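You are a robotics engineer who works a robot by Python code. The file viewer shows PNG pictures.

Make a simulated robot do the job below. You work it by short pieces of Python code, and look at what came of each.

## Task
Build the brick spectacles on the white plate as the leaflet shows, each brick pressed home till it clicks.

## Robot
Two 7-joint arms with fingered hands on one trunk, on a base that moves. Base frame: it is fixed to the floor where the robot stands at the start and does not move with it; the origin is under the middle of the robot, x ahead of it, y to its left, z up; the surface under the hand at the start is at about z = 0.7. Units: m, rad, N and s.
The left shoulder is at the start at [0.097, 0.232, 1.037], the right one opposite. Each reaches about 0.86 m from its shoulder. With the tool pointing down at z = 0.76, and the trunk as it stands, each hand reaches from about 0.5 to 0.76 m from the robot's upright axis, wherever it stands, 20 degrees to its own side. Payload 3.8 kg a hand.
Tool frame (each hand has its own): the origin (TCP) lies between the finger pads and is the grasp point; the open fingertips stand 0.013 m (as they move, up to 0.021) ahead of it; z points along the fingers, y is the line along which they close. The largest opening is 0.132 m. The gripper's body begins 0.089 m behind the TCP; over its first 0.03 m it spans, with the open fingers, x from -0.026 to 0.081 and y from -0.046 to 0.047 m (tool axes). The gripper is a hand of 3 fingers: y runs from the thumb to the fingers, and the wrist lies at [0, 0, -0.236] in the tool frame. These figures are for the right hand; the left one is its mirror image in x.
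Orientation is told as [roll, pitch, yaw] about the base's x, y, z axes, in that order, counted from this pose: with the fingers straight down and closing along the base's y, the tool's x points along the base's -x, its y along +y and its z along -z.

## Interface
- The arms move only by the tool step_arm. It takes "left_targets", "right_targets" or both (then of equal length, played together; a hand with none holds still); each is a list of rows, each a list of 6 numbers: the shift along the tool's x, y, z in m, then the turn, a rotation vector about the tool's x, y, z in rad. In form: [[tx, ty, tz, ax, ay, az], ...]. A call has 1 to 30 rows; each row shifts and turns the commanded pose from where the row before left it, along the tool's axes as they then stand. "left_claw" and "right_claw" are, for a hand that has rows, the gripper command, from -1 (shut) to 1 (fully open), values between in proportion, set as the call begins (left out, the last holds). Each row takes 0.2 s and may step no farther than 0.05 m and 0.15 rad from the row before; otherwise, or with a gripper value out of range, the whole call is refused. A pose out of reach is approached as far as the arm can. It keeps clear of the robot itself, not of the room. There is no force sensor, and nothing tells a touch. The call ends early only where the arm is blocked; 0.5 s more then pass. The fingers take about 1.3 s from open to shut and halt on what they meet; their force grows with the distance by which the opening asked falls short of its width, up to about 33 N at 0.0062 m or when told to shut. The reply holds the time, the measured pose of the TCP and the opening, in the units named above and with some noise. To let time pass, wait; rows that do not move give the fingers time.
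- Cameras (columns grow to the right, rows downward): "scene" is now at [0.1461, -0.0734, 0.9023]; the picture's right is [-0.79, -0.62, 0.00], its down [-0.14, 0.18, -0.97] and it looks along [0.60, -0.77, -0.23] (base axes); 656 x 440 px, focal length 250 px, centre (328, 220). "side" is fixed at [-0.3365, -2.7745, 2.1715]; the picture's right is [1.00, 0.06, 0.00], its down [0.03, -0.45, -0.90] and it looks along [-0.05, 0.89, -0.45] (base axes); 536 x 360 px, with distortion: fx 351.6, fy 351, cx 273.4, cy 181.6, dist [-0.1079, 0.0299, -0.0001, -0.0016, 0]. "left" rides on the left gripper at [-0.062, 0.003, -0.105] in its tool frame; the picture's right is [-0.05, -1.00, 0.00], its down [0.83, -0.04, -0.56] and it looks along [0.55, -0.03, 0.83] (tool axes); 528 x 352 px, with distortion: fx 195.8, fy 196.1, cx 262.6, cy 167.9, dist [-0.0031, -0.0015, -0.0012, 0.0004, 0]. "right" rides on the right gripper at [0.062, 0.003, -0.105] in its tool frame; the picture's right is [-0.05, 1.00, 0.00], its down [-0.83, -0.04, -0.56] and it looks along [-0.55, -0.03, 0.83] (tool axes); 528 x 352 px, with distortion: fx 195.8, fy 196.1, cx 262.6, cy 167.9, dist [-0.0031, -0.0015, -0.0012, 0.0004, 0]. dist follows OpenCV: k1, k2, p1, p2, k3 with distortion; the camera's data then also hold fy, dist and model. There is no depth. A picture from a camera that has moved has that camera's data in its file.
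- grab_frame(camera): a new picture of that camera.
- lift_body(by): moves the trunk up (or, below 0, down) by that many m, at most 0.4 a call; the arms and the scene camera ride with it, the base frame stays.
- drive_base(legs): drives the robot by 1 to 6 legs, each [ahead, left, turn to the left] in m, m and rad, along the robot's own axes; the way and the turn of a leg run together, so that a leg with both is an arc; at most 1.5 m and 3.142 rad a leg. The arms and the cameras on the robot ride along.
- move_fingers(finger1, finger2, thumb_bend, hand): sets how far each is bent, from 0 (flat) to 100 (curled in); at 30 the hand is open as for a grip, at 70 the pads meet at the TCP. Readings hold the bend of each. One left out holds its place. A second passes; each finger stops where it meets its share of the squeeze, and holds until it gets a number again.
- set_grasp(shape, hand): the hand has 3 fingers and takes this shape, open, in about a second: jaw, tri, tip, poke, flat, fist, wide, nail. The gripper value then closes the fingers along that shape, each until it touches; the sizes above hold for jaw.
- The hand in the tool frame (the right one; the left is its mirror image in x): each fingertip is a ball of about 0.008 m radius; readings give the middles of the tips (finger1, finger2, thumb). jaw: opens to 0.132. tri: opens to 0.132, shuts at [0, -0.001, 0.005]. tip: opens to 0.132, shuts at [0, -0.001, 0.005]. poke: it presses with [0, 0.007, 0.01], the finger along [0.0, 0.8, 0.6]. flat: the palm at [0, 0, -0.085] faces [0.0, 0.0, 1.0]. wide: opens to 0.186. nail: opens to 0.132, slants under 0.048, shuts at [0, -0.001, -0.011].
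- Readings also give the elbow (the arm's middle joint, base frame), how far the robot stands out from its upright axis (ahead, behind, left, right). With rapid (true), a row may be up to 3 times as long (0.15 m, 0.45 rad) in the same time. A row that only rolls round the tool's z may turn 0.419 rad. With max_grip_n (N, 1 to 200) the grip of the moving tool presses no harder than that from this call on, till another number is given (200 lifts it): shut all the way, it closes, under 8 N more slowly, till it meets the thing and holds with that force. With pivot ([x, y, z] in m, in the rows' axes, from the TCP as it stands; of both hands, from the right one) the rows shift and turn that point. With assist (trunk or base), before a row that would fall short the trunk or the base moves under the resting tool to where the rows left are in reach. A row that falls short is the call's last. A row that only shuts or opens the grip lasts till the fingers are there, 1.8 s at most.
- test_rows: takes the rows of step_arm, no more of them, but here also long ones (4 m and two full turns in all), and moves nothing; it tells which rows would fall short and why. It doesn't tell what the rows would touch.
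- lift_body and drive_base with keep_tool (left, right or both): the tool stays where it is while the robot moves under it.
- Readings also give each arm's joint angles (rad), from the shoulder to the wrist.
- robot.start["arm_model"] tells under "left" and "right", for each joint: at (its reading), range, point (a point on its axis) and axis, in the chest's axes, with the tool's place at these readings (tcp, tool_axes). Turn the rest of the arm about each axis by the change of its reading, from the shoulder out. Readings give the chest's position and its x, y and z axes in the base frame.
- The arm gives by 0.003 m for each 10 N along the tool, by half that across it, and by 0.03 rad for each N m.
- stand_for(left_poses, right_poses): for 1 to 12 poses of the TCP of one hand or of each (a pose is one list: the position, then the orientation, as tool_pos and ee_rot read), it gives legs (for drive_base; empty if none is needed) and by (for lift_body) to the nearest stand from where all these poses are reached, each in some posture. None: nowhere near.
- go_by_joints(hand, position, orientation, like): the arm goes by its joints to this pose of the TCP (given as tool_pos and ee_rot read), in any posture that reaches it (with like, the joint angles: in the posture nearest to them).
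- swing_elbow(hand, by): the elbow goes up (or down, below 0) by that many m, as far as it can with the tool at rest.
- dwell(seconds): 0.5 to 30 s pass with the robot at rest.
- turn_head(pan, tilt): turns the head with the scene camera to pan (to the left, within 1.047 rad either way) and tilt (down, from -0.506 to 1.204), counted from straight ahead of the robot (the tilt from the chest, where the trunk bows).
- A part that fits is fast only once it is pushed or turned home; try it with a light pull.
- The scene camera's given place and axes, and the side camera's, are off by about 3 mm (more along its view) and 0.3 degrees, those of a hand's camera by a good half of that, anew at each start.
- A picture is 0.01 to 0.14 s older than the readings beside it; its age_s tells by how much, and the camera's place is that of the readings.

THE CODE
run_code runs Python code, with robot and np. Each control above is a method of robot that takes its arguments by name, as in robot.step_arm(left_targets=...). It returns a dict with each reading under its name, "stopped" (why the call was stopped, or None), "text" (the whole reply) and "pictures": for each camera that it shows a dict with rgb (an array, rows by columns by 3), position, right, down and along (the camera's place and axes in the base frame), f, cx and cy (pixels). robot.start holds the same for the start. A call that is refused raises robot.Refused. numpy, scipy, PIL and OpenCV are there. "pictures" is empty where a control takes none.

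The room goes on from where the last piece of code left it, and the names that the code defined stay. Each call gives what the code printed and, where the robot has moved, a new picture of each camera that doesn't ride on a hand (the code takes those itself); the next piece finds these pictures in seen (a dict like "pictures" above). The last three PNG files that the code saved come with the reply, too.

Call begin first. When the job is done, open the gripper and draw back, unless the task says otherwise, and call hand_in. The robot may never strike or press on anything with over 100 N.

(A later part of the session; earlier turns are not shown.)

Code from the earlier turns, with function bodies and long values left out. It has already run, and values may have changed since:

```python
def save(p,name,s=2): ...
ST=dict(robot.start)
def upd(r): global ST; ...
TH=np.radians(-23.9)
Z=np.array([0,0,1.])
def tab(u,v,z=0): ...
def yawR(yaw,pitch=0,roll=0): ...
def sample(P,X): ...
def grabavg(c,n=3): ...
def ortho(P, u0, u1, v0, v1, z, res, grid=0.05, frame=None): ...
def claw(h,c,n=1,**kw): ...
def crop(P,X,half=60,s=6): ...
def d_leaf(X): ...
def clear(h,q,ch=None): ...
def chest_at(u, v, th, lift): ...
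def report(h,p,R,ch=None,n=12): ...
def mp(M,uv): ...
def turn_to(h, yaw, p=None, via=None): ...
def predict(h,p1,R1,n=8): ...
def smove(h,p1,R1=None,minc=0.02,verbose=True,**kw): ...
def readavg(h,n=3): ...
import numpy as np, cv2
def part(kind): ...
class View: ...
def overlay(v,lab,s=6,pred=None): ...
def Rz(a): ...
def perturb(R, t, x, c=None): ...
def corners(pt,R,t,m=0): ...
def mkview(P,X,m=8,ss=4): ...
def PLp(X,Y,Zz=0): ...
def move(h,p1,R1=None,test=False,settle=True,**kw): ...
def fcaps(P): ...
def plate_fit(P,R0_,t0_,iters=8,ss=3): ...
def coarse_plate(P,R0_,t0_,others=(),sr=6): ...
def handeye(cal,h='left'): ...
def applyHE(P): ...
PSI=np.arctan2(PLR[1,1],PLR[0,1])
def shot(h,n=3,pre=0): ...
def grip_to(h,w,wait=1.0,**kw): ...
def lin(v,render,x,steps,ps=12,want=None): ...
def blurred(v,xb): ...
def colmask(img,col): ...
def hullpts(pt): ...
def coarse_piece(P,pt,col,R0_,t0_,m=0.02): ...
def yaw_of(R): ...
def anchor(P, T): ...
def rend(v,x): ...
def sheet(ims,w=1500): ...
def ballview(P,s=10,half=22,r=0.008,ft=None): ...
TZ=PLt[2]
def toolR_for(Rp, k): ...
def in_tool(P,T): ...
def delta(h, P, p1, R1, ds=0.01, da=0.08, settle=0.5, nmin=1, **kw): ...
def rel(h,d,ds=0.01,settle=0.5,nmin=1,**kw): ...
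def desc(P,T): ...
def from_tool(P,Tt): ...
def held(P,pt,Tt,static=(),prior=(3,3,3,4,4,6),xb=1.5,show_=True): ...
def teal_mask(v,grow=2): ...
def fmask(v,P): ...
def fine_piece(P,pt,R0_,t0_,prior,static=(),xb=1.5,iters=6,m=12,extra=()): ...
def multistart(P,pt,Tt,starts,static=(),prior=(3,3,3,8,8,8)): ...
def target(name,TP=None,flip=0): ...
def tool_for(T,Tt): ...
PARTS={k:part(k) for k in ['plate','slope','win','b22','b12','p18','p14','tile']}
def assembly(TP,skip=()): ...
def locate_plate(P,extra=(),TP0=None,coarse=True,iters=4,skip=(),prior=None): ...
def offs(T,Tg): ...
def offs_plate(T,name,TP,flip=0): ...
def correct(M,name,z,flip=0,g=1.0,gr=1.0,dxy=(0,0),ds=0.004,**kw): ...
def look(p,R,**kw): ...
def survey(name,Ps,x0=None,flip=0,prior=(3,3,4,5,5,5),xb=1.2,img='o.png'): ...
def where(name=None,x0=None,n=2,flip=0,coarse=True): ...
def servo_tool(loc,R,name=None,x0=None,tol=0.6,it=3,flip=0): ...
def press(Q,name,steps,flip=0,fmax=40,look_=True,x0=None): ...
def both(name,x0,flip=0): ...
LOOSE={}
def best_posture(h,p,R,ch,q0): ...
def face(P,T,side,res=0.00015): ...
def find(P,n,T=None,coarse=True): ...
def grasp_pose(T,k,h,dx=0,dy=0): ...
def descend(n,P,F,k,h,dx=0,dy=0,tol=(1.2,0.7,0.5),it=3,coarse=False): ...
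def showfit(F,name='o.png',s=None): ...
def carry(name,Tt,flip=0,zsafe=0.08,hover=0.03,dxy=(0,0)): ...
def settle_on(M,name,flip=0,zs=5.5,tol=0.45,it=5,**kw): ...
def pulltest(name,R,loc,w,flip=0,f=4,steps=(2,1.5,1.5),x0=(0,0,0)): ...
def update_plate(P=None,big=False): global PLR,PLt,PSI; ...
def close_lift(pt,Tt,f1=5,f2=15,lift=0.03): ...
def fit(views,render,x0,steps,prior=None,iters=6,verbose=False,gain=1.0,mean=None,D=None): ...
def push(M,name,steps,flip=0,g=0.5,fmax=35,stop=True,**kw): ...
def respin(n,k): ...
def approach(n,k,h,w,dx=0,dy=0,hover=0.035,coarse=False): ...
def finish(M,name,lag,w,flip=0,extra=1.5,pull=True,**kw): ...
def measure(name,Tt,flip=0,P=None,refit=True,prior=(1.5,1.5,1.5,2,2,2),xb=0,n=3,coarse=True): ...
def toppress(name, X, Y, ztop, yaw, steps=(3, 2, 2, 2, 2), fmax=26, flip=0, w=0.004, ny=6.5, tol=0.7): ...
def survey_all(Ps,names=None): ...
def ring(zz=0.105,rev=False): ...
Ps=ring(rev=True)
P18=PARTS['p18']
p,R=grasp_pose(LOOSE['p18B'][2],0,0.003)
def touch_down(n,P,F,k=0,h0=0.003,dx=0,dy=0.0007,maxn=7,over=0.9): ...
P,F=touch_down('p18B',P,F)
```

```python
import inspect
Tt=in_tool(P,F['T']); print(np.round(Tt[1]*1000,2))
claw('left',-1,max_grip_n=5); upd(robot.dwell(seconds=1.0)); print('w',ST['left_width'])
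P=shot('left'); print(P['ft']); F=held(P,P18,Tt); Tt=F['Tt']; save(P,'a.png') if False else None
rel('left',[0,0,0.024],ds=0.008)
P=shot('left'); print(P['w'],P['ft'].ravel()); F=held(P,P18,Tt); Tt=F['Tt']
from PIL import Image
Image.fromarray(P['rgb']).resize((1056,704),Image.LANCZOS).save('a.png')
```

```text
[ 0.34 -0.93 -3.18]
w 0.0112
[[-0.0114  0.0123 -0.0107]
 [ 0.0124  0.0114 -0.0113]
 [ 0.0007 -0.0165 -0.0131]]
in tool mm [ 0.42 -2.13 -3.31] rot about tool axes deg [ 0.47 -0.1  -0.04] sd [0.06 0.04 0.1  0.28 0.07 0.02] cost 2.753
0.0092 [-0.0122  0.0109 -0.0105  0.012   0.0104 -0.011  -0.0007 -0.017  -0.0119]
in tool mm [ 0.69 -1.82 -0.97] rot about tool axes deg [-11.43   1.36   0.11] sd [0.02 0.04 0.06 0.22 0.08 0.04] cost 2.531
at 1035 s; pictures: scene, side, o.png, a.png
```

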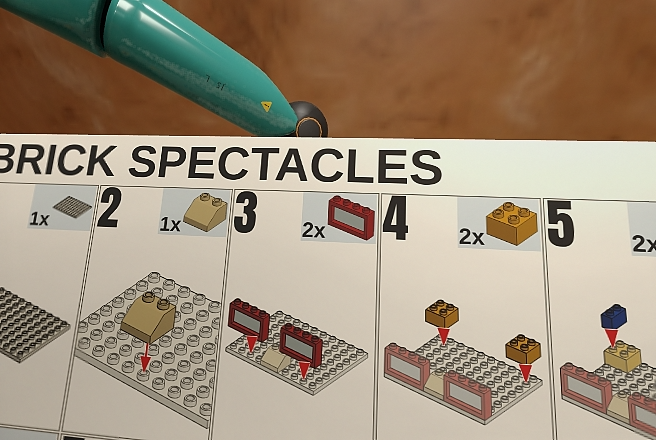

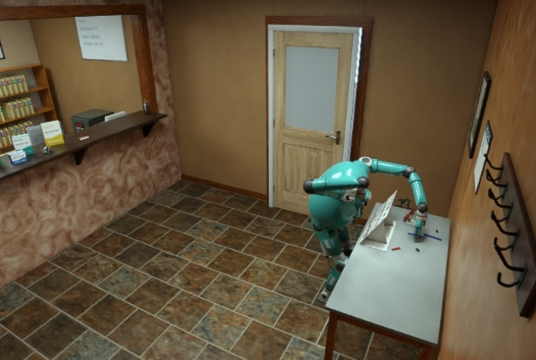

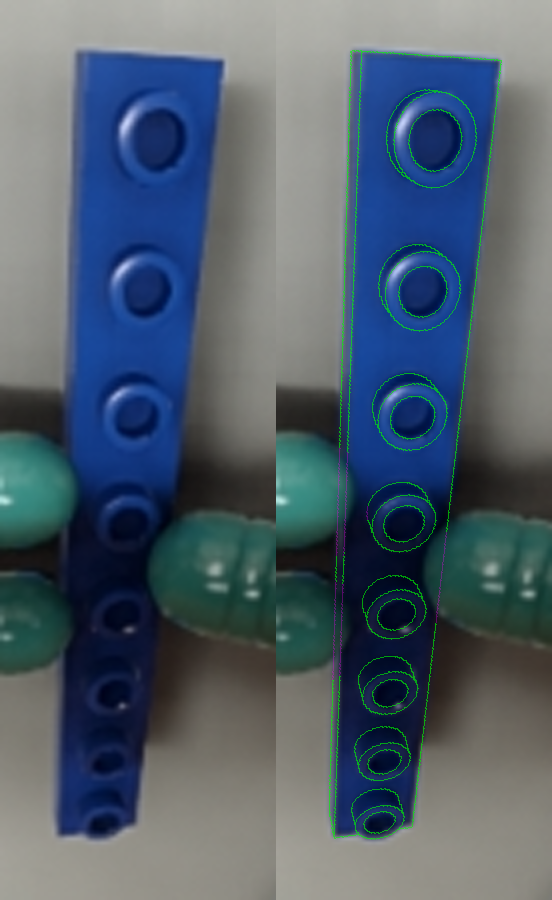

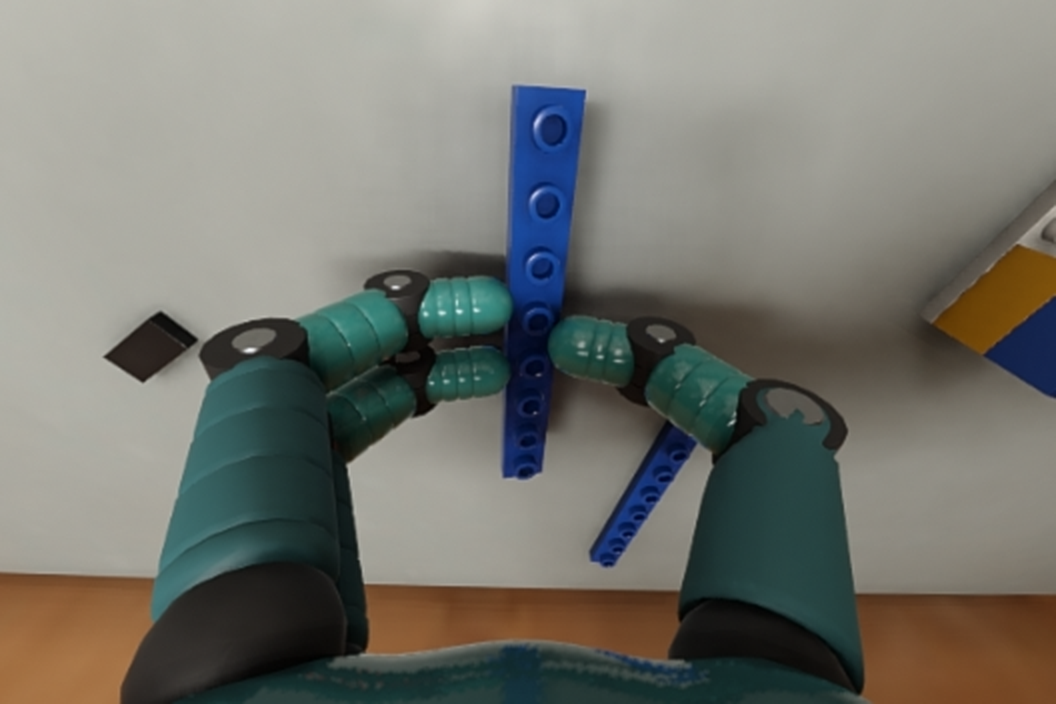

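```python
for i in range(3):
    upd(robot.dwell(seconds=1.5)); P=shot('left'); print(P['w'],P['ft'].ravel(),round((P['tp'][2]-TZ)*1000,1)); F=held(P,P18,Tt); Tt=F['Tt']
print(ST.keys())
print({k:v for k,v in ST.items() if 'bend' in k})
```

```text
0.0033333333333333335 [-0.012   0.0079 -0.0111  0.0124  0.0077 -0.0112  0.     -0.0125 -0.0126] 20.4
in tool mm [-0.37 -3.    3.21] rot about tool axes deg [ 1.44 -3.41  0.75] sd [0.04 0.04 0.09 0.3  0.08 0.02] cost 2.596
0.0022 [-0.0121  0.0074 -0.0107  0.0121  0.007  -0.0111  0.0002 -0.0123 -0.0124] 20.4
in tool mm [-0.45 -3.46  3.56] rot about tool axes deg [ 2.94 -4.02  0.73] sd [0.05 0.04 0.09 0.32 0.09 0.02] cost 2.693
0.0024333333333333334 [-0.0123  0.0073 -0.0112  0.0121  0.007  -0.0111  0.0002 -0.0123 -0.0124] 20.4
in tool mm [-0.41 -3.51  3.57] rot about tool axes deg [ 2.38 -3.96  0.82] sd [0.05 0.04 0.09 0.29 0.08 0.02] cost 2.574
dict_keys(['stopped', 'text', 't', 'left_tool_pos', 'left_ee_rot', 'left_width', 'left_shape', 'left_bend', 'left_fingertips', 'left_joint angles', 'left_elbow', 'right_tool_pos', 'right_ee_rot', 'right_width', 'right_shape', 'right_bend', 'right_fingertips', 'right_joint angles', 'right_elbow', 'trunk travel left (down, up)', 'robot x, y, heading', 'stands out', 'chest position', 'chest axes', 'head pan, tilt', 'pictures'])
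{'left_bend': [75.0, 75.0, 89.0], 'right_bend': [50.0, 50.0, 50.0]}
at 1044 s; pictures: scene, side, o.png
```

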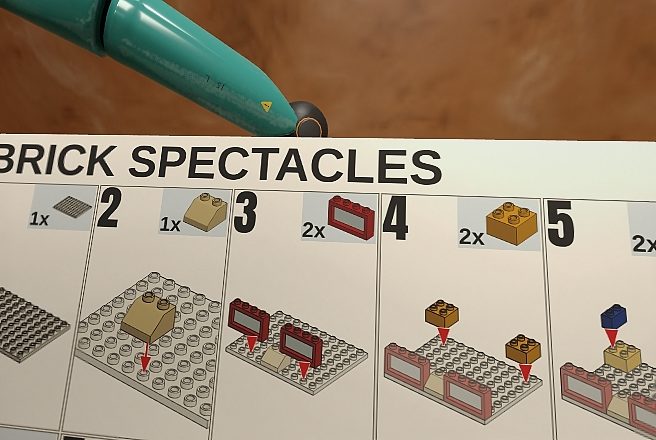

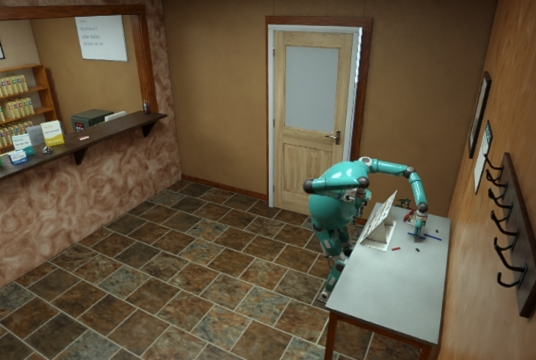

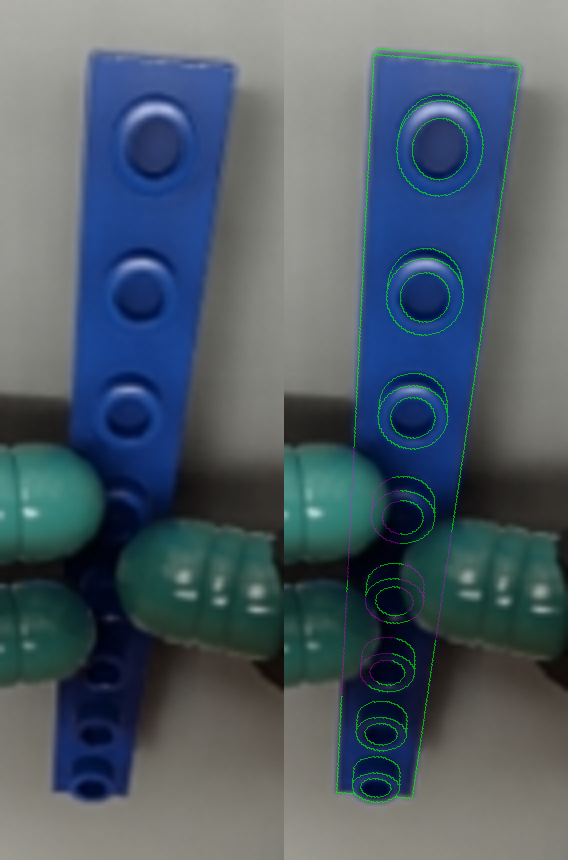

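```python
rel('left',[0,0,-0.012],ds=0.004)
P=shot('left'); F=held(P,P18,Tt); Tt=F['Tt']; print(P['w'],round((P['tp'][2]-TZ)*1000,1))
rel('left',[0,0,-0.0045],ds=0.0015)
P=shot('left'); F=held(P,P18,Tt); Tt=F['Tt']; print(P['w'],round((P['tp'][2]-TZ)*1000,1),'piece z',(F['T'][1][2]-TZ)*1000)
```

```text
in tool mm [-0.35 -2.93  4.16] rot about tool axes deg [-1.37 -3.46  0.97] sd [0.05 0.03 0.1  0.23 0.09 0.02] cost 2.697
0.0014 7.7
in tool mm [ 0.04 -3.37  3.48] rot about tool axes deg [ 1.51 -0.15  0.93] sd [0.07 0.04 0.12 0.33 0.1  0.02] cost 2.882
0.0017 3.4 piece z -0.06790861125827163
at 1051 s; pictures: scene, side, o.png
```

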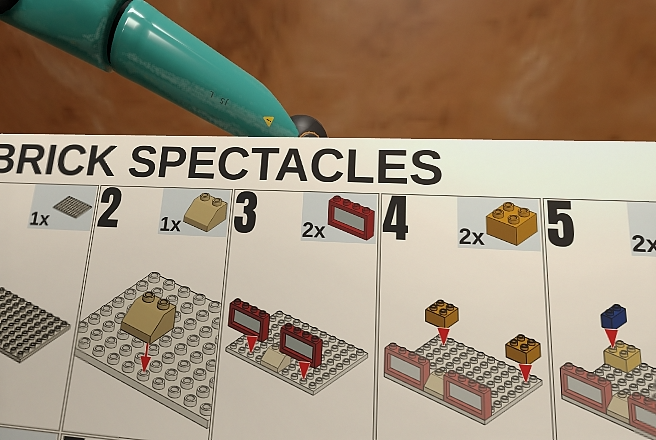

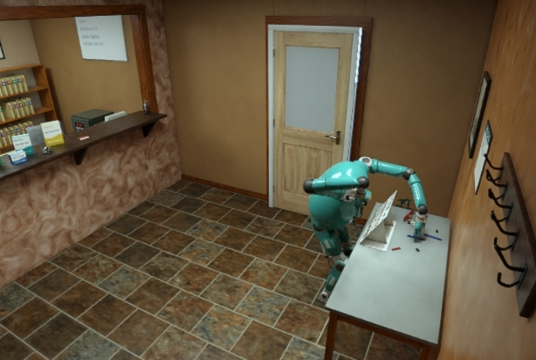

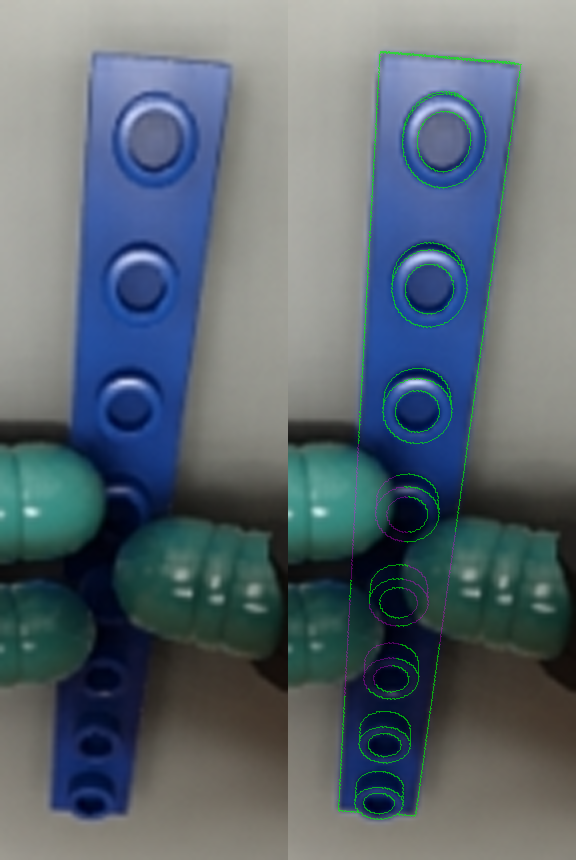

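```python
grip_to('left',0.027,wait=1.0); rel('left',[0,0,0.02],ds=0.008)
LOOSE['p18B']=('p18',LOOSE['p18B'][1],F['T'])
for w in [0.026,0.020,0.016,0.012,0.008]:
    grip_to('left',w,wait=0.8); P=shot('left',2); print(w,round(P['w'],4),np.round(P['ft']*1000,1).tolist(),ST['left_bend'])
Image.fromarray(P['rgb']).crop((150,100,380,250)).resize((1380,900),Image.LANCZOS).save('a.png')
grip_to('left',0.026,wait=0.8); P=shot('left'); F=find(P,'p18B',coarse=False); print(P['w'],P['ft'])
```

```text
0.026 0.0272 [[-12.5, 20.9, -11.2], [11.9, 20.7, -10.9], [0.3, -21.8, -12.3]] [67.0, 67.0, 51.0]
0.02 0.0204 [[-12.6, 17.7, -11.6], [12.4, 17.6, -9.9], [-0.2, -19.6, -12.1]] [70.0, 70.0, 54.0]
0.016 0.016 [[-12.7, 15.6, -11.1], [11.9, 15.5, -11.3], [0.0, -17.4, -12.0]] [71.0, 71.0, 55.0]
0.012 0.0126 [[-12.0, 13.9, -11.0], [12.4, 14.4, -11.3], [0.0, -14.5, -12.6]] [72.0, 72.0, 56.0]
0.008 0.0085 [[-11.9, 11.9, -10.8], [11.4, 13.2, -10.9], [-0.4, -13.8, -12.6]] [73.0, 72.0, 58.0]
p18B iou err 0 at [ 0.3746 -0.3958  0.7002] -2.9 moved mm [-0.7 -1.4  0. ] cost 2.361 | in tool mm [ 0.63 -2.04 23.44] rot about tool axes deg [ 1.42 -0.19  2.89]
0.0262 [[-0.0122  0.0208 -0.0113]
 [ 0.0125  0.0212 -0.0111]
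 [-0.0001 -0.0224 -0.0125]]
at 1073 s; pictures: scene, side, a.png
```

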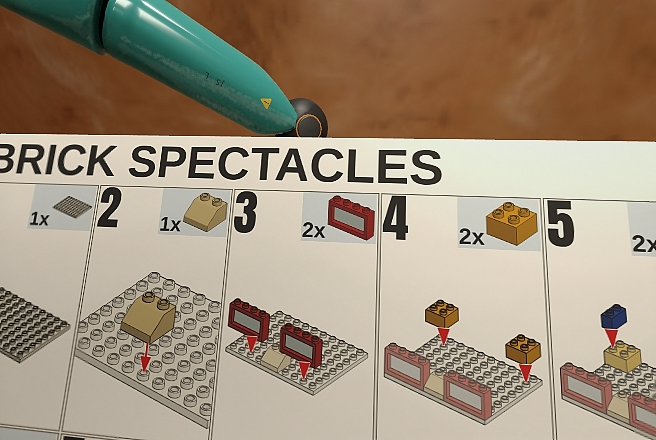

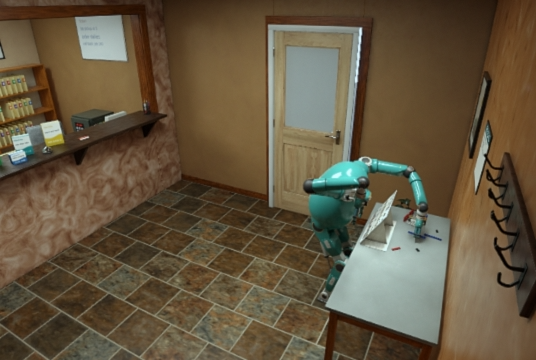

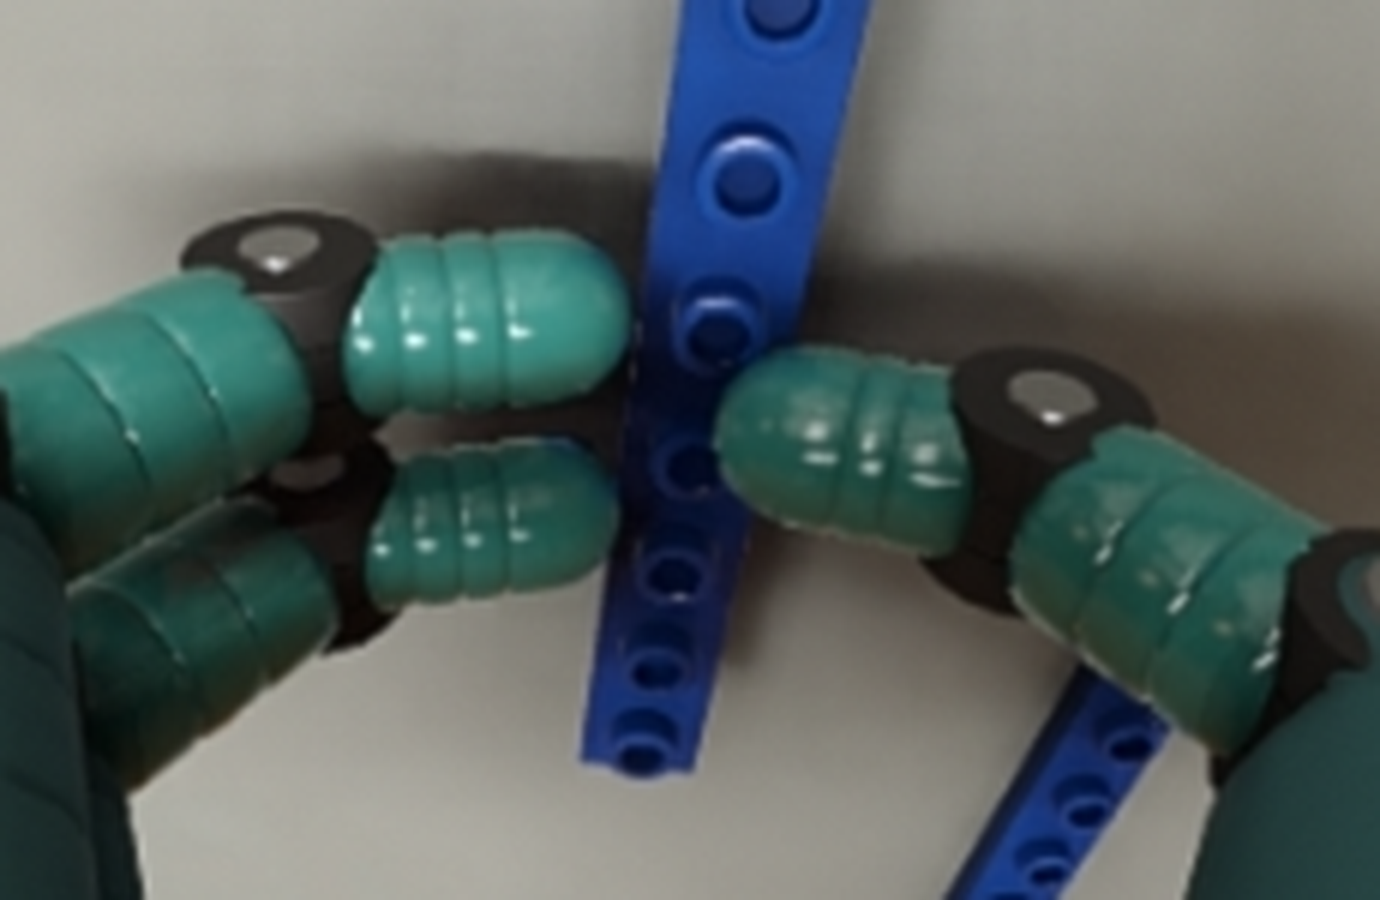

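```python
P,F=descend('p18B',P,F,0,0.000,dy=0.0003,tol=(1.2,0.7,1.0))
def tipsinfo(P,T):
    # tip centres in the piece's frame, mm
    ft=(P['tR']@P['ft'].T).T+P['tp']; return np.round((T[0].T@(ft-T[1]).T).T*1000,1)
cmd=0
for s in [1.5,1.5,1,1,1,1]:
    p,R=grasp_pose(F['T'],0,0,0,0.0003); e=p-P['tp']; e[2]=0
    rel('left',0.4*e-s*1e-3*Z); cmd+=s; P=shot('left',3); F=find(P,'p18B',coarse=False)
    print('   cmd',cmd,'reading',round((P['tp'][2]-TZ)*1000,1),'w',round(P['w'],4),tipsinfo(P,F['T']).tolist())
```

```text
p18B iou err 0 at [ 0.3745 -0.3958  0.6998] -1.1 moved mm [-0.1  0.1 -0.4] cost 2.505 | in tool mm [-0.92 -1.75  3.  ] rot about tool axes deg [ 1.32 -0.23 -1.47]
p18B iou err 0 at [ 0.3747 -0.3955  0.6999] -0.7 moved mm [0.4 0.1 0.1] cost 2.519 | in tool mm [-0.61 -1.24  2.87] rot about tool axes deg [ 1.47 -0.21 -0.56]
p18B iou err 0 at [ 0.3747 -0.3953  0.6992] -0.8 moved mm [ 0.   0.3 -0.7] cost 2.523 | in tool mm [-0.47 -1.01  2.12] rot about tool axes deg [ 1.29 -0.24  0.07]
left over [-0.47 -0.71  2.12]
p18B iou err 0 at [ 0.3744 -0.3943  0.699 ] 0.8 moved mm [ 0.1  1.  -0.2] cost 2.562 | in tool mm [-0.68 -2.07  1.77] rot about tool axes deg [ 1.22 -0.26 -1.46]
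   cmd 1.5 reading 0.6 w 0.0279 [[-12.2, -22.3, 13.5], [12.5, -23.3, 13.4], [1.4, 20.7, 13.5]]
p18B iou err 0 at [ 0.3749 -0.3938  0.7001] 0.9 moved mm [0.7 0.3 1.1] cost 2.534 | in tool mm [-0.63 -2.35  1.34] rot about tool axes deg [ 1.2  -0.22 -1.69]
   cmd 3.0 reading 1.2 w 0.0279 [[-12.3, -22.5, 13.1], [12.4, -23.7, 13.0], [0.7, 19.4, 15.2]]
p18B iou err 0 at [ 0.375  -0.3936  0.7   ] 0.9 moved mm [ 0.2  0.1 -0.1] cost 2.567 | in tool mm [-0.5  -2.75  1.82] rot about tool axes deg [ 1.2  -0.24 -1.72]
   cmd 4.0 reading 1.6 w 0.0283 [[-12.5, -22.9, 13.6], [12.2, -24.1, 13.5], [0.5, 19.3, 14.2]]
p18B iou err 0 at [ 0.375  -0.3935  0.7   ] 1.0 moved mm [ 0.   0.1 -0. ] cost 2.527 | in tool mm [-0.51 -2.81  1.72] rot about tool axes deg [ 1.31 -0.2  -1.73]
   cmd 5.0 reading 1.5 w 0.0283 [[-12.4, -22.9, 13.5], [12.2, -24.1, 13.4], [0.8, 19.2, 14.0]]
p18B iou err 0 at [ 0.3749 -0.3932  0.7001] 1.0 moved mm [-0.   0.3  0.1] cost 2.556 | in tool mm [-0.66 -2.69  1.3 ] rot about tool axes deg [ 1.3  -0.21 -1.79]
   cmd 6.0 reading 1.2 w 0.0286 [[-12.3, -22.8, 13.1], [12.4, -24.0, 13.0], [1.1, 20.0, 14.6]]
p18B iou err 0 at [ 0.3747 -0.3932  0.7   ] 0.9 moved mm [-0.1  0.1 -0.1] cost 2.494 | in tool mm [-1.06 -2.56  0.62] rot about tool axes deg [ 1.19 -0.24 -1.68]
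   cmd 7.0 reading 0.4 w 0.0291 [[-11.9, -22.8, 12.4], [12.8, -23.9, 12.3], [1.2, 20.0, 14.4]]
at 1097 s; pictures: scene, side, o.png
```

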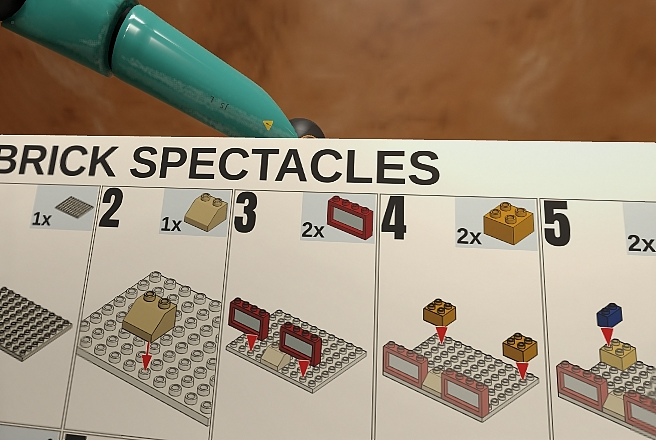

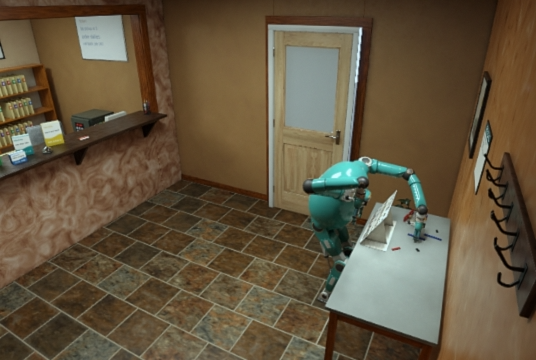

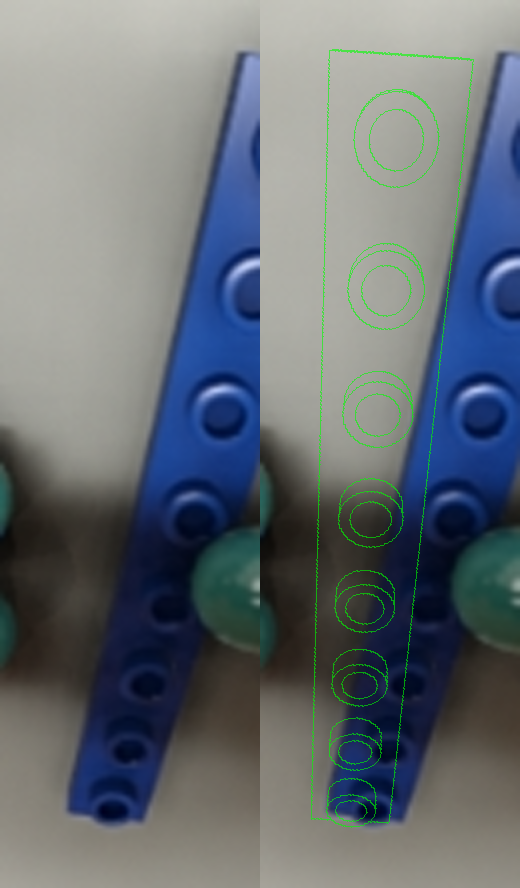

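```python
rel('left',[0,0,0.010],ds=0.003); rel('left',[0,0,0.02],ds=0.008)
P=shot('left'); F=find(P,'p18B',coarse=True); F=find(P,'p18B',coarse=False); showfit(F); print(P['w'],P['ft'])
Image.fromarray(P['rgb']).resize((1056,704),Image.LANCZOS).save('a.png')
```

```text
p18B iou err 0.04 at [ 0.375  -0.3849  0.7013] -6.1 moved mm [3.6 7.5 1.3] cost 2.724 | in tool mm [ 2.06 -4.65 16.56] rot about tool axes deg [0.3  0.39 5.3 ]
p18B iou err 0 at [ 0.375  -0.3849  0.7013] -6.1 moved mm [ 0.  0. -0.] cost 2.722 | in tool mm [ 2.07 -4.65 16.57] rot about tool axes deg [0.32 0.41 5.3 ]
0.0257 [[-0.0122  0.0208 -0.0113]
 [ 0.0125  0.0212 -0.0111]
 [ 0.0002 -0.0219 -0.0123]]
at 1102 s; pictures: scene, side, o.png, a.png
```

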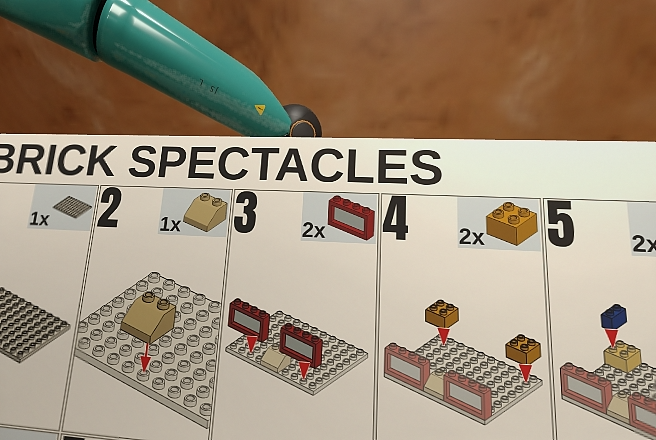

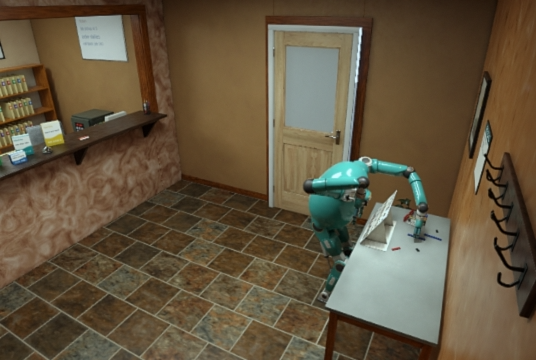

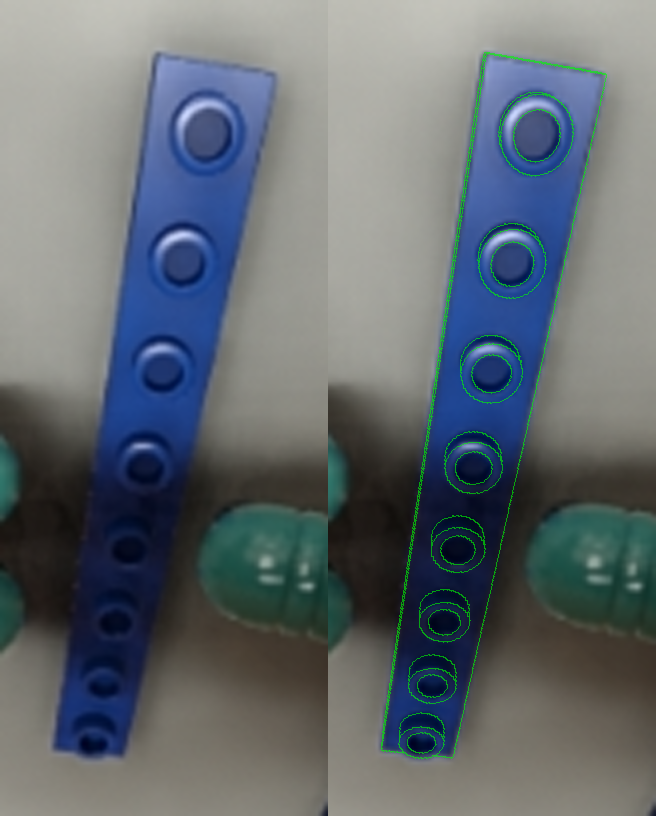

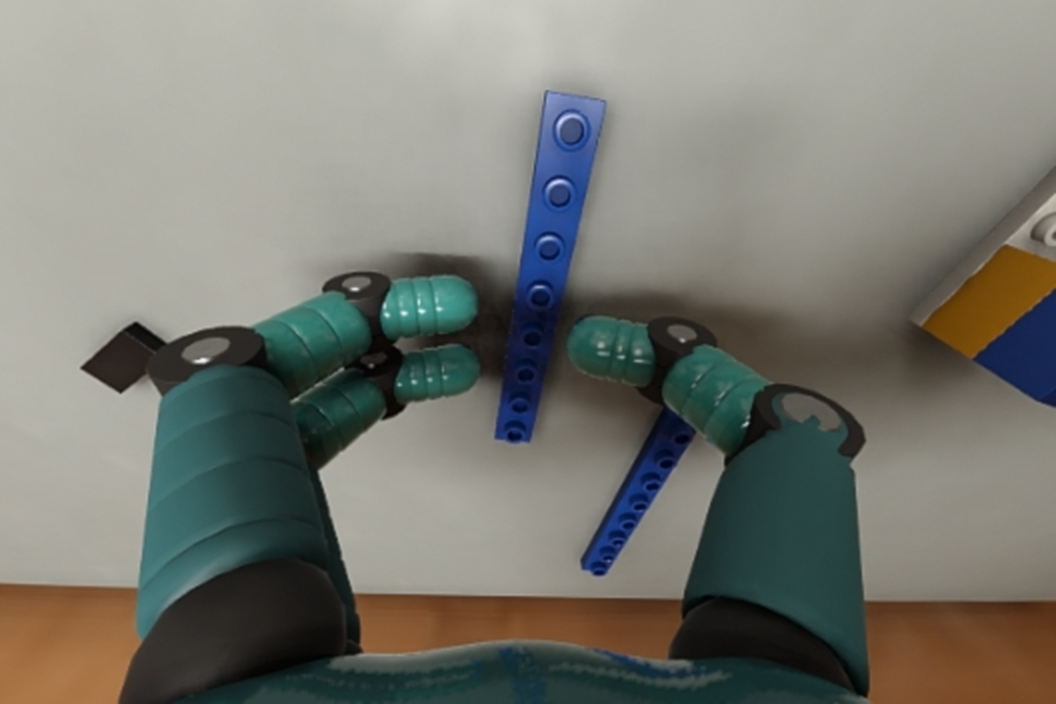

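```python
P,F=descend('p18B',P,F,0,0.012,dy=0.0003,tol=(1.2,0.7,1.5),it=2,coarse=True)
P,F=descend('p18B',P,F,0,0.000,dy=0.0003,tol=(1.2,0.7,1.0),it=2,coarse=True)
cmd=0
for s in [1.5,1.5,1,1,1]:
    p,R=grasp_pose(F['T'],0,0,0,0.0003); e=p-P['tp']; e[2]=0
    rel('left',0.4*e-s*1e-3*Z); cmd+=s; P=shot('left',3); F=find(P,'p18B',coarse=False)
    print('   cmd',cmd,'reading',round((P['tp'][2]-TZ)*1000,1),'w',round(P['w'],4),tipsinfo(P,F['T']).tolist())
showfit(F)
```

```text
p18B iou err 0.04 at [ 0.375  -0.3854  0.6995] -5.9 moved mm [-0.2 -0.4 -1.7] cost 2.81 | in tool mm [ 0.2  -1.   11.08] rot about tool axes deg [-0.13 -0.21 -0.05]
p18B iou err 0.04 at [ 0.375  -0.3848  0.6997] -5.9 moved mm [0.2 0.5 0.2] cost 2.757 | in tool mm [-0.26  0.34 12.26] rot about tool axes deg [-0.13 -0.13 -0.06]
left over [-0.24  0.61  0.26]
p18B iou err 0.05 at [ 0.3755 -0.385   0.7005] -6.0 moved mm [ 0.4 -0.3  0.8] cost 2.901 | in tool mm [0.4  0.76 0.38] rot about tool axes deg [ 0.21  0.26 -0.03]
p18B iou err 0.03 at [ 0.3745 -0.3855  0.6994] -5.9 moved mm [-1.2 -0.1 -1.1] cost 2.789 | in tool mm [ 0.07 -0.64  0.26] rot about tool axes deg [ 0.21  0.2  -0.07]
left over [ 0.07 -0.34  0.26]
p18B iou err 0 at [ 0.3757 -0.3858  0.7001] -5.9 moved mm [ 1.  -0.8  0.7] cost 2.795 | in tool mm [ 0.07 -0.64 -1.69] rot about tool axes deg [ 0.28  0.19 -0.06]
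   cmd 1.5 reading -1.8 w 0.0257 [[-12.3, -21.4, 9.8], [12.4, -21.8, 9.5], [0.2, 21.3, 10.5]]
p18B iou err 0 at [ 0.3757 -0.3854  0.701 ] -5.9 moved mm [0.1 0.4 0.9] cost 2.762 | in tool mm [ 0.08 -0.62 -2.72] rot about tool axes deg [ 0.37  0.26 -0.06]
   cmd 3.0 reading -2.0 w 0.0257 [[-12.3, -21.4, 8.8], [12.4, -21.8, 8.5], [0.2, 21.3, 9.4]]
p18B iou err 0 at [ 0.375  -0.3858  0.7003] -5.9 moved mm [-0.7 -0.1 -0.7] cost 2.74 | in tool mm [-0.02 -0.85 -3.34] rot about tool axes deg [ 0.5   0.18 -0.07]
   cmd 4.0 reading -3.3 w 0.026 [[-12.2, -21.6, 8.2], [12.5, -22.0, 7.9], [0.3, 21.1, 8.8]]
p18B iou err 0 at [ 0.375  -0.3858  0.7002] -5.9 moved mm [ 0.   0.  -0.1] cost 2.761 | in tool mm [-0.07 -0.75 -3.42] rot about tool axes deg [ 0.6   0.11 -0.05]
   cmd 5.0 reading -3.4 w 0.0267 [[-11.6, -22.1, 8.2], [12.6, -21.9, 7.9], [0.3, 21.2, 8.7]]
p18B iou err 0 at [ 0.375  -0.3858  0.7002] -5.9 moved mm [ 0. -0.  0.] cost 2.765 | in tool mm [-0.09 -0.95 -3.25] rot about tool axes deg [ 0.71 -0.   -0.04]
   cmd 6.0 reading -3.2 w 0.0262 [[-11.6, -22.2, 8.4], [12.6, -22.1, 8.1], [0.3, 21.1, 8.8]]
at 1126 s; pictures: scene, side, o.png
```

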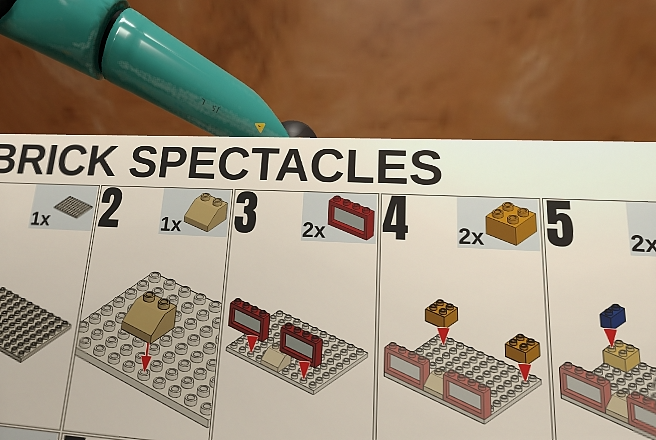

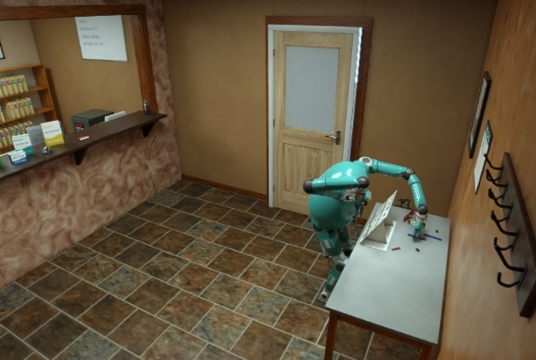

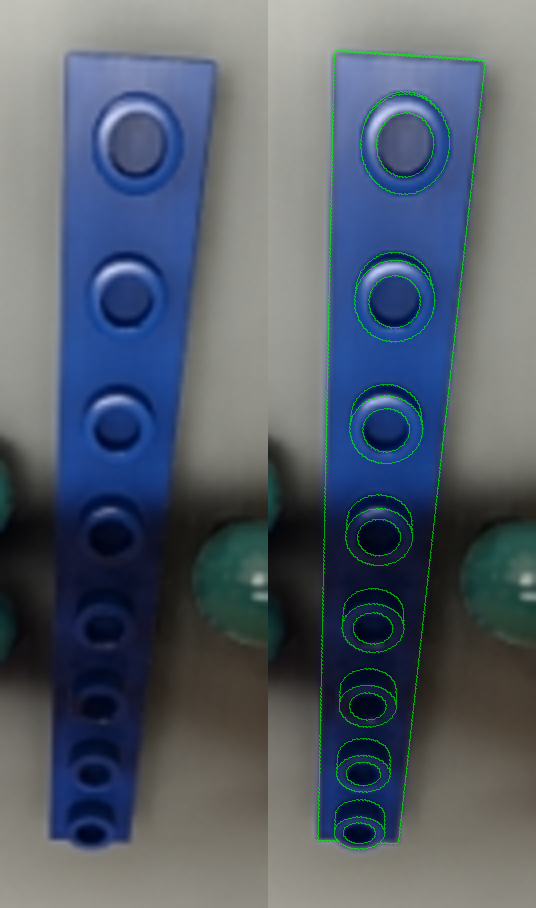

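```python
Tt=in_tool(P,F['T'])
claw('left',-1,max_grip_n=2)
for i in range(3):
    upd(robot.dwell(seconds=1.0)); P=shot('left',3); F=held(P,P18,Tt); Tt=F['Tt']; print('  w',round(P['w'],4),tipsinfo(P,F['T']).tolist(),ST['left_bend'])
```

```text
in tool mm [-0.55 -2.14 -3.85] rot about tool axes deg [ 0.69 -0.02  0.22] sd [0.06 0.04 0.1  0.31 0.08 0.02] cost 2.753
  w 0.0129 [[-11.6, -14.9, 7.2], [12.2, -14.6, 6.7], [0.9, 14.8, 7.8]] [72.0, 72.0, 55.0]
in tool mm [-0.51 -2.13 -3.81] rot about tool axes deg [ 0.67 -0.02  0.24] sd [0.06 0.04 0.1  0.3  0.08 0.02] cost 2.767
  w 0.0129 [[-11.6, -14.9, 7.3], [12.2, -14.6, 6.8], [0.8, 14.8, 7.8]] [72.0, 72.0, 55.0]
in tool mm [-0.48 -2.06 -3.9 ] rot about tool axes deg [0.56 0.08 0.29] sd [0.06 0.04 0.1  0.29 0.08 0.02] cost 2.776
  w 0.0131 [[-11.6, -14.8, 7.2], [12.1, -13.6, 8.2], [0.8, 14.8, 7.8]] [73.0, 73.0, 55.0]
at 1134 s; pictures: scene, side, o.png
```

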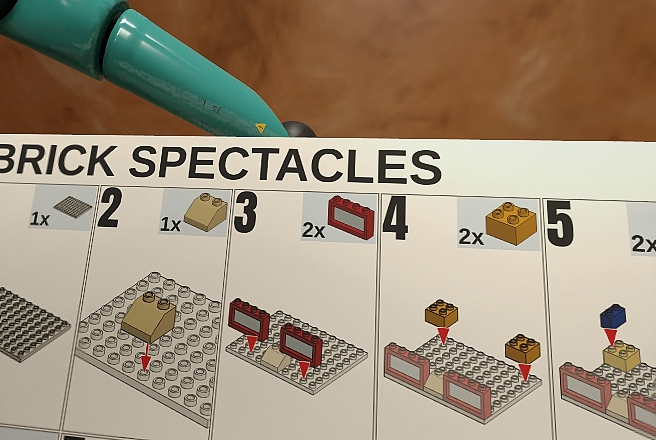

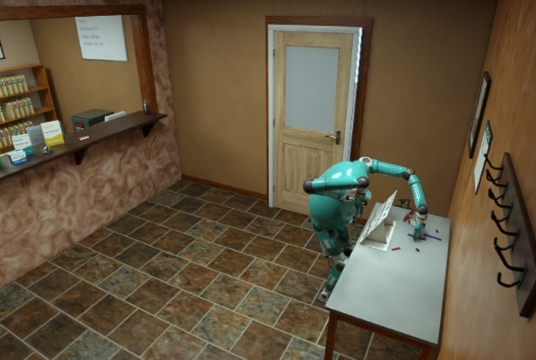

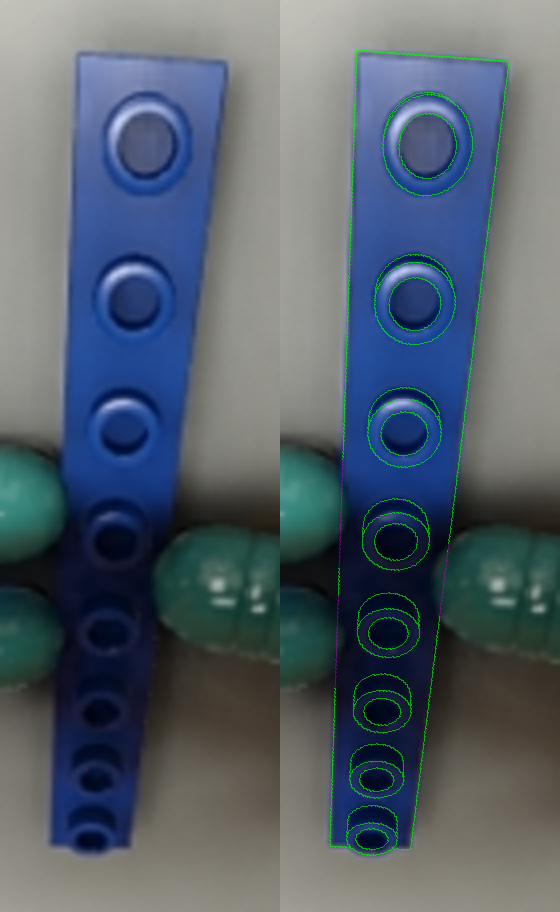

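```python
rel('left',[0,0,0.008],ds=0.004,settle=0)
for i in range(5):
    P=shot('left',1); F=held(P,P18,Tt,show_=False); Tt=F['Tt']; print('  t',round(ST['t'],1),'w',round(P['w'],4),tipsinfo(P,F['T']).tolist(),'z',round((F['T'][1][2]-TZ)*1000,1))
    upd(robot.dwell(seconds=1.0))
showfit(F)
```

```text
in tool mm [-0.23 -1.64 -0.34] rot about tool axes deg [-12.8   -0.2    1.03] sd [0.02 0.03 0.06 0.19 0.06 0.03] cost 2.609
  t 1135.6 w 0.0094 [[-11.4, -15.5, 6.9], [12.0, -15.1, 7.9], [-0.3, 12.2, 14.5]] z 2.4
in tool mm [-0.24 -1.59 -0.3 ] rot about tool axes deg [-12.61  -0.24   0.98] sd [0.02 0.04 0.06 0.19 0.06 0.03] cost 2.583
  t 1137.1 w 0.0093 [[-11.5, -15.4, 7.0], [12.0, -15.0, 8.0], [-0.3, 12.3, 14.5]] z 2.3
in tool mm [-0.23 -1.59 -0.3 ] rot about tool axes deg [-12.65  -0.23   0.99] sd [0.02 0.04 0.06 0.2  0.07 0.03] cost 2.534
  t 1138.6 w 0.0093 [[-11.5, -15.4, 7.0], [12.0, -15.0, 8.0], [-0.3, 12.3, 14.6]] z 2.3
in tool mm [-0.23 -1.59 -0.29] rot about tool axes deg [-12.62  -0.23   0.99] sd [0.02 0.04 0.06 0.19 0.07 0.03] cost 2.602
  t 1140.1 w 0.0093 [[-11.5, -15.4, 7.0], [12.0, -15.0, 8.0], [-0.3, 12.3, 14.6]] z 2.3
in tool mm [-0.24 -1.59 -0.3 ] rot about tool axes deg [-12.63  -0.23   0.99] sd [0.02 0.04 0.06 0.19 0.07 0.03] cost 2.527
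  t 1141.6 w 0.0093 [[-11.4, -15.4, 7.0], [12.0, -15.0, 8.0], [-0.3, 12.3, 14.5]] z 2.3
at 1143 s; pictures: scene, side, o.png
```

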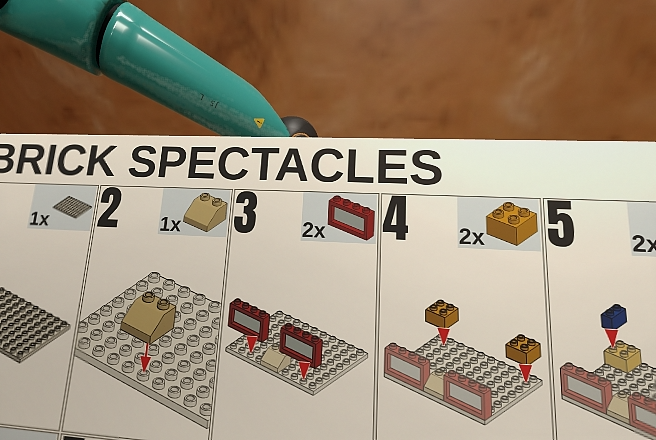

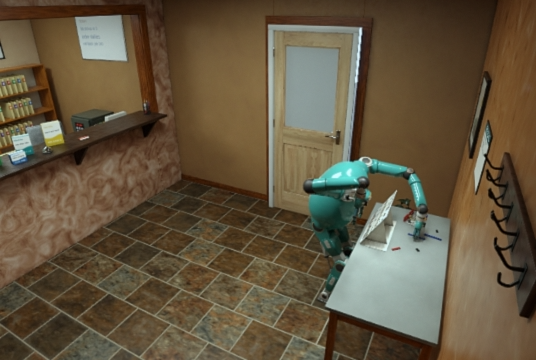

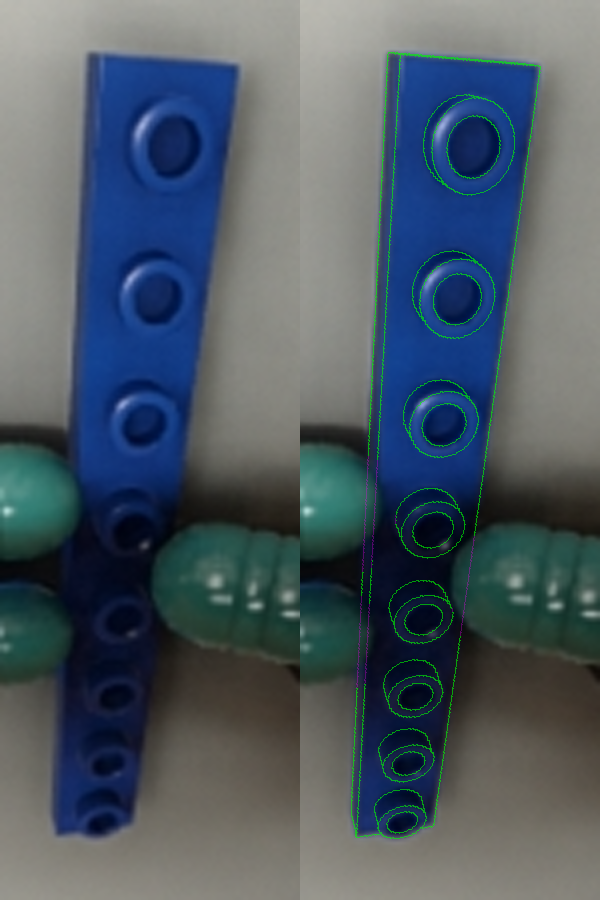

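```python
rel('left',[0,0,0.005],ds=0.002,settle=0)
for i in range(6):
    P=shot('left',1); F=held(P,P18,Tt,show_=False); Tt=F['Tt']; print('  t',round(ST['t'],1),'w',round(P['w'],4),tipsinfo(P,F['T']).tolist(),'z',round((F['T'][1][2]-TZ)*1000,1))
    upd(robot.dwell(seconds=1.5))
showfit(F)
```

```text
in tool mm [-0.21 -1.58 -0.24] rot about tool axes deg [-12.73  -0.19   0.99] sd [0.02 0.04 0.06 0.21 0.07 0.04] cost 2.559
  t 1144.0 w 0.0093 [[-11.5, -15.4, 7.0], [12.0, -15.0, 8.1], [-0.3, 12.3, 14.6]] z 7.3
in tool mm [-0.21 -1.58 -0.25] rot about tool axes deg [-12.71  -0.2    0.99] sd [0.02 0.04 0.06 0.2  0.06 0.03] cost 2.67
  t 1146.0 w 0.0093 [[-11.5, -15.4, 7.0], [12.0, -15.0, 8.1], [-0.3, 12.3, 14.6]] z 7.2
in tool mm [-0.21 -1.58 -0.25] rot about tool axes deg [-12.71  -0.2    0.99] sd [0.02 0.04 0.06 0.2  0.06 0.03] cost 2.658
  t 1148.0 w 0.0093 [[-11.5, -15.4, 7.0], [12.0, -15.0, 8.1], [-0.3, 12.3, 14.6]] z 7.2
in tool mm [-0.21 -1.58 -0.25] rot about tool axes deg [-12.74  -0.21   0.99] sd [0.02 0.04 0.06 0.2  0.06 0.03] cost 2.65
  t 1150.0 w 0.0093 [[-11.5, -15.4, 7.0], [12.0, -15.0, 8.1], [-0.3, 12.3, 14.6]] z 7.2
in tool mm [-0.21 -1.58 -0.24] rot about tool axes deg [-12.7   -0.2    0.99] sd [0.02 0.04 0.06 0.21 0.06 0.03] cost 2.578
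  t 1152.1 w 0.0093 [[-11.5, -15.4, 7.0], [12.0, -15.0, 8.1], [-0.3, 12.3, 14.6]] z 7.2
in tool mm [-0.21 -1.58 -0.25] rot about tool axes deg [-12.73  -0.2    0.99] sd [0.02 0.04 0.06 0.2  0.06 0.03] cost 2.696
  t 1154.1 w 0.0093 [[-11.5, -15.4, 7.0], [12.0, -15.0, 8.1], [-0.3, 12.3, 14.6]] z 7.2
at 1156 s; pictures: scene, side, o.png
```

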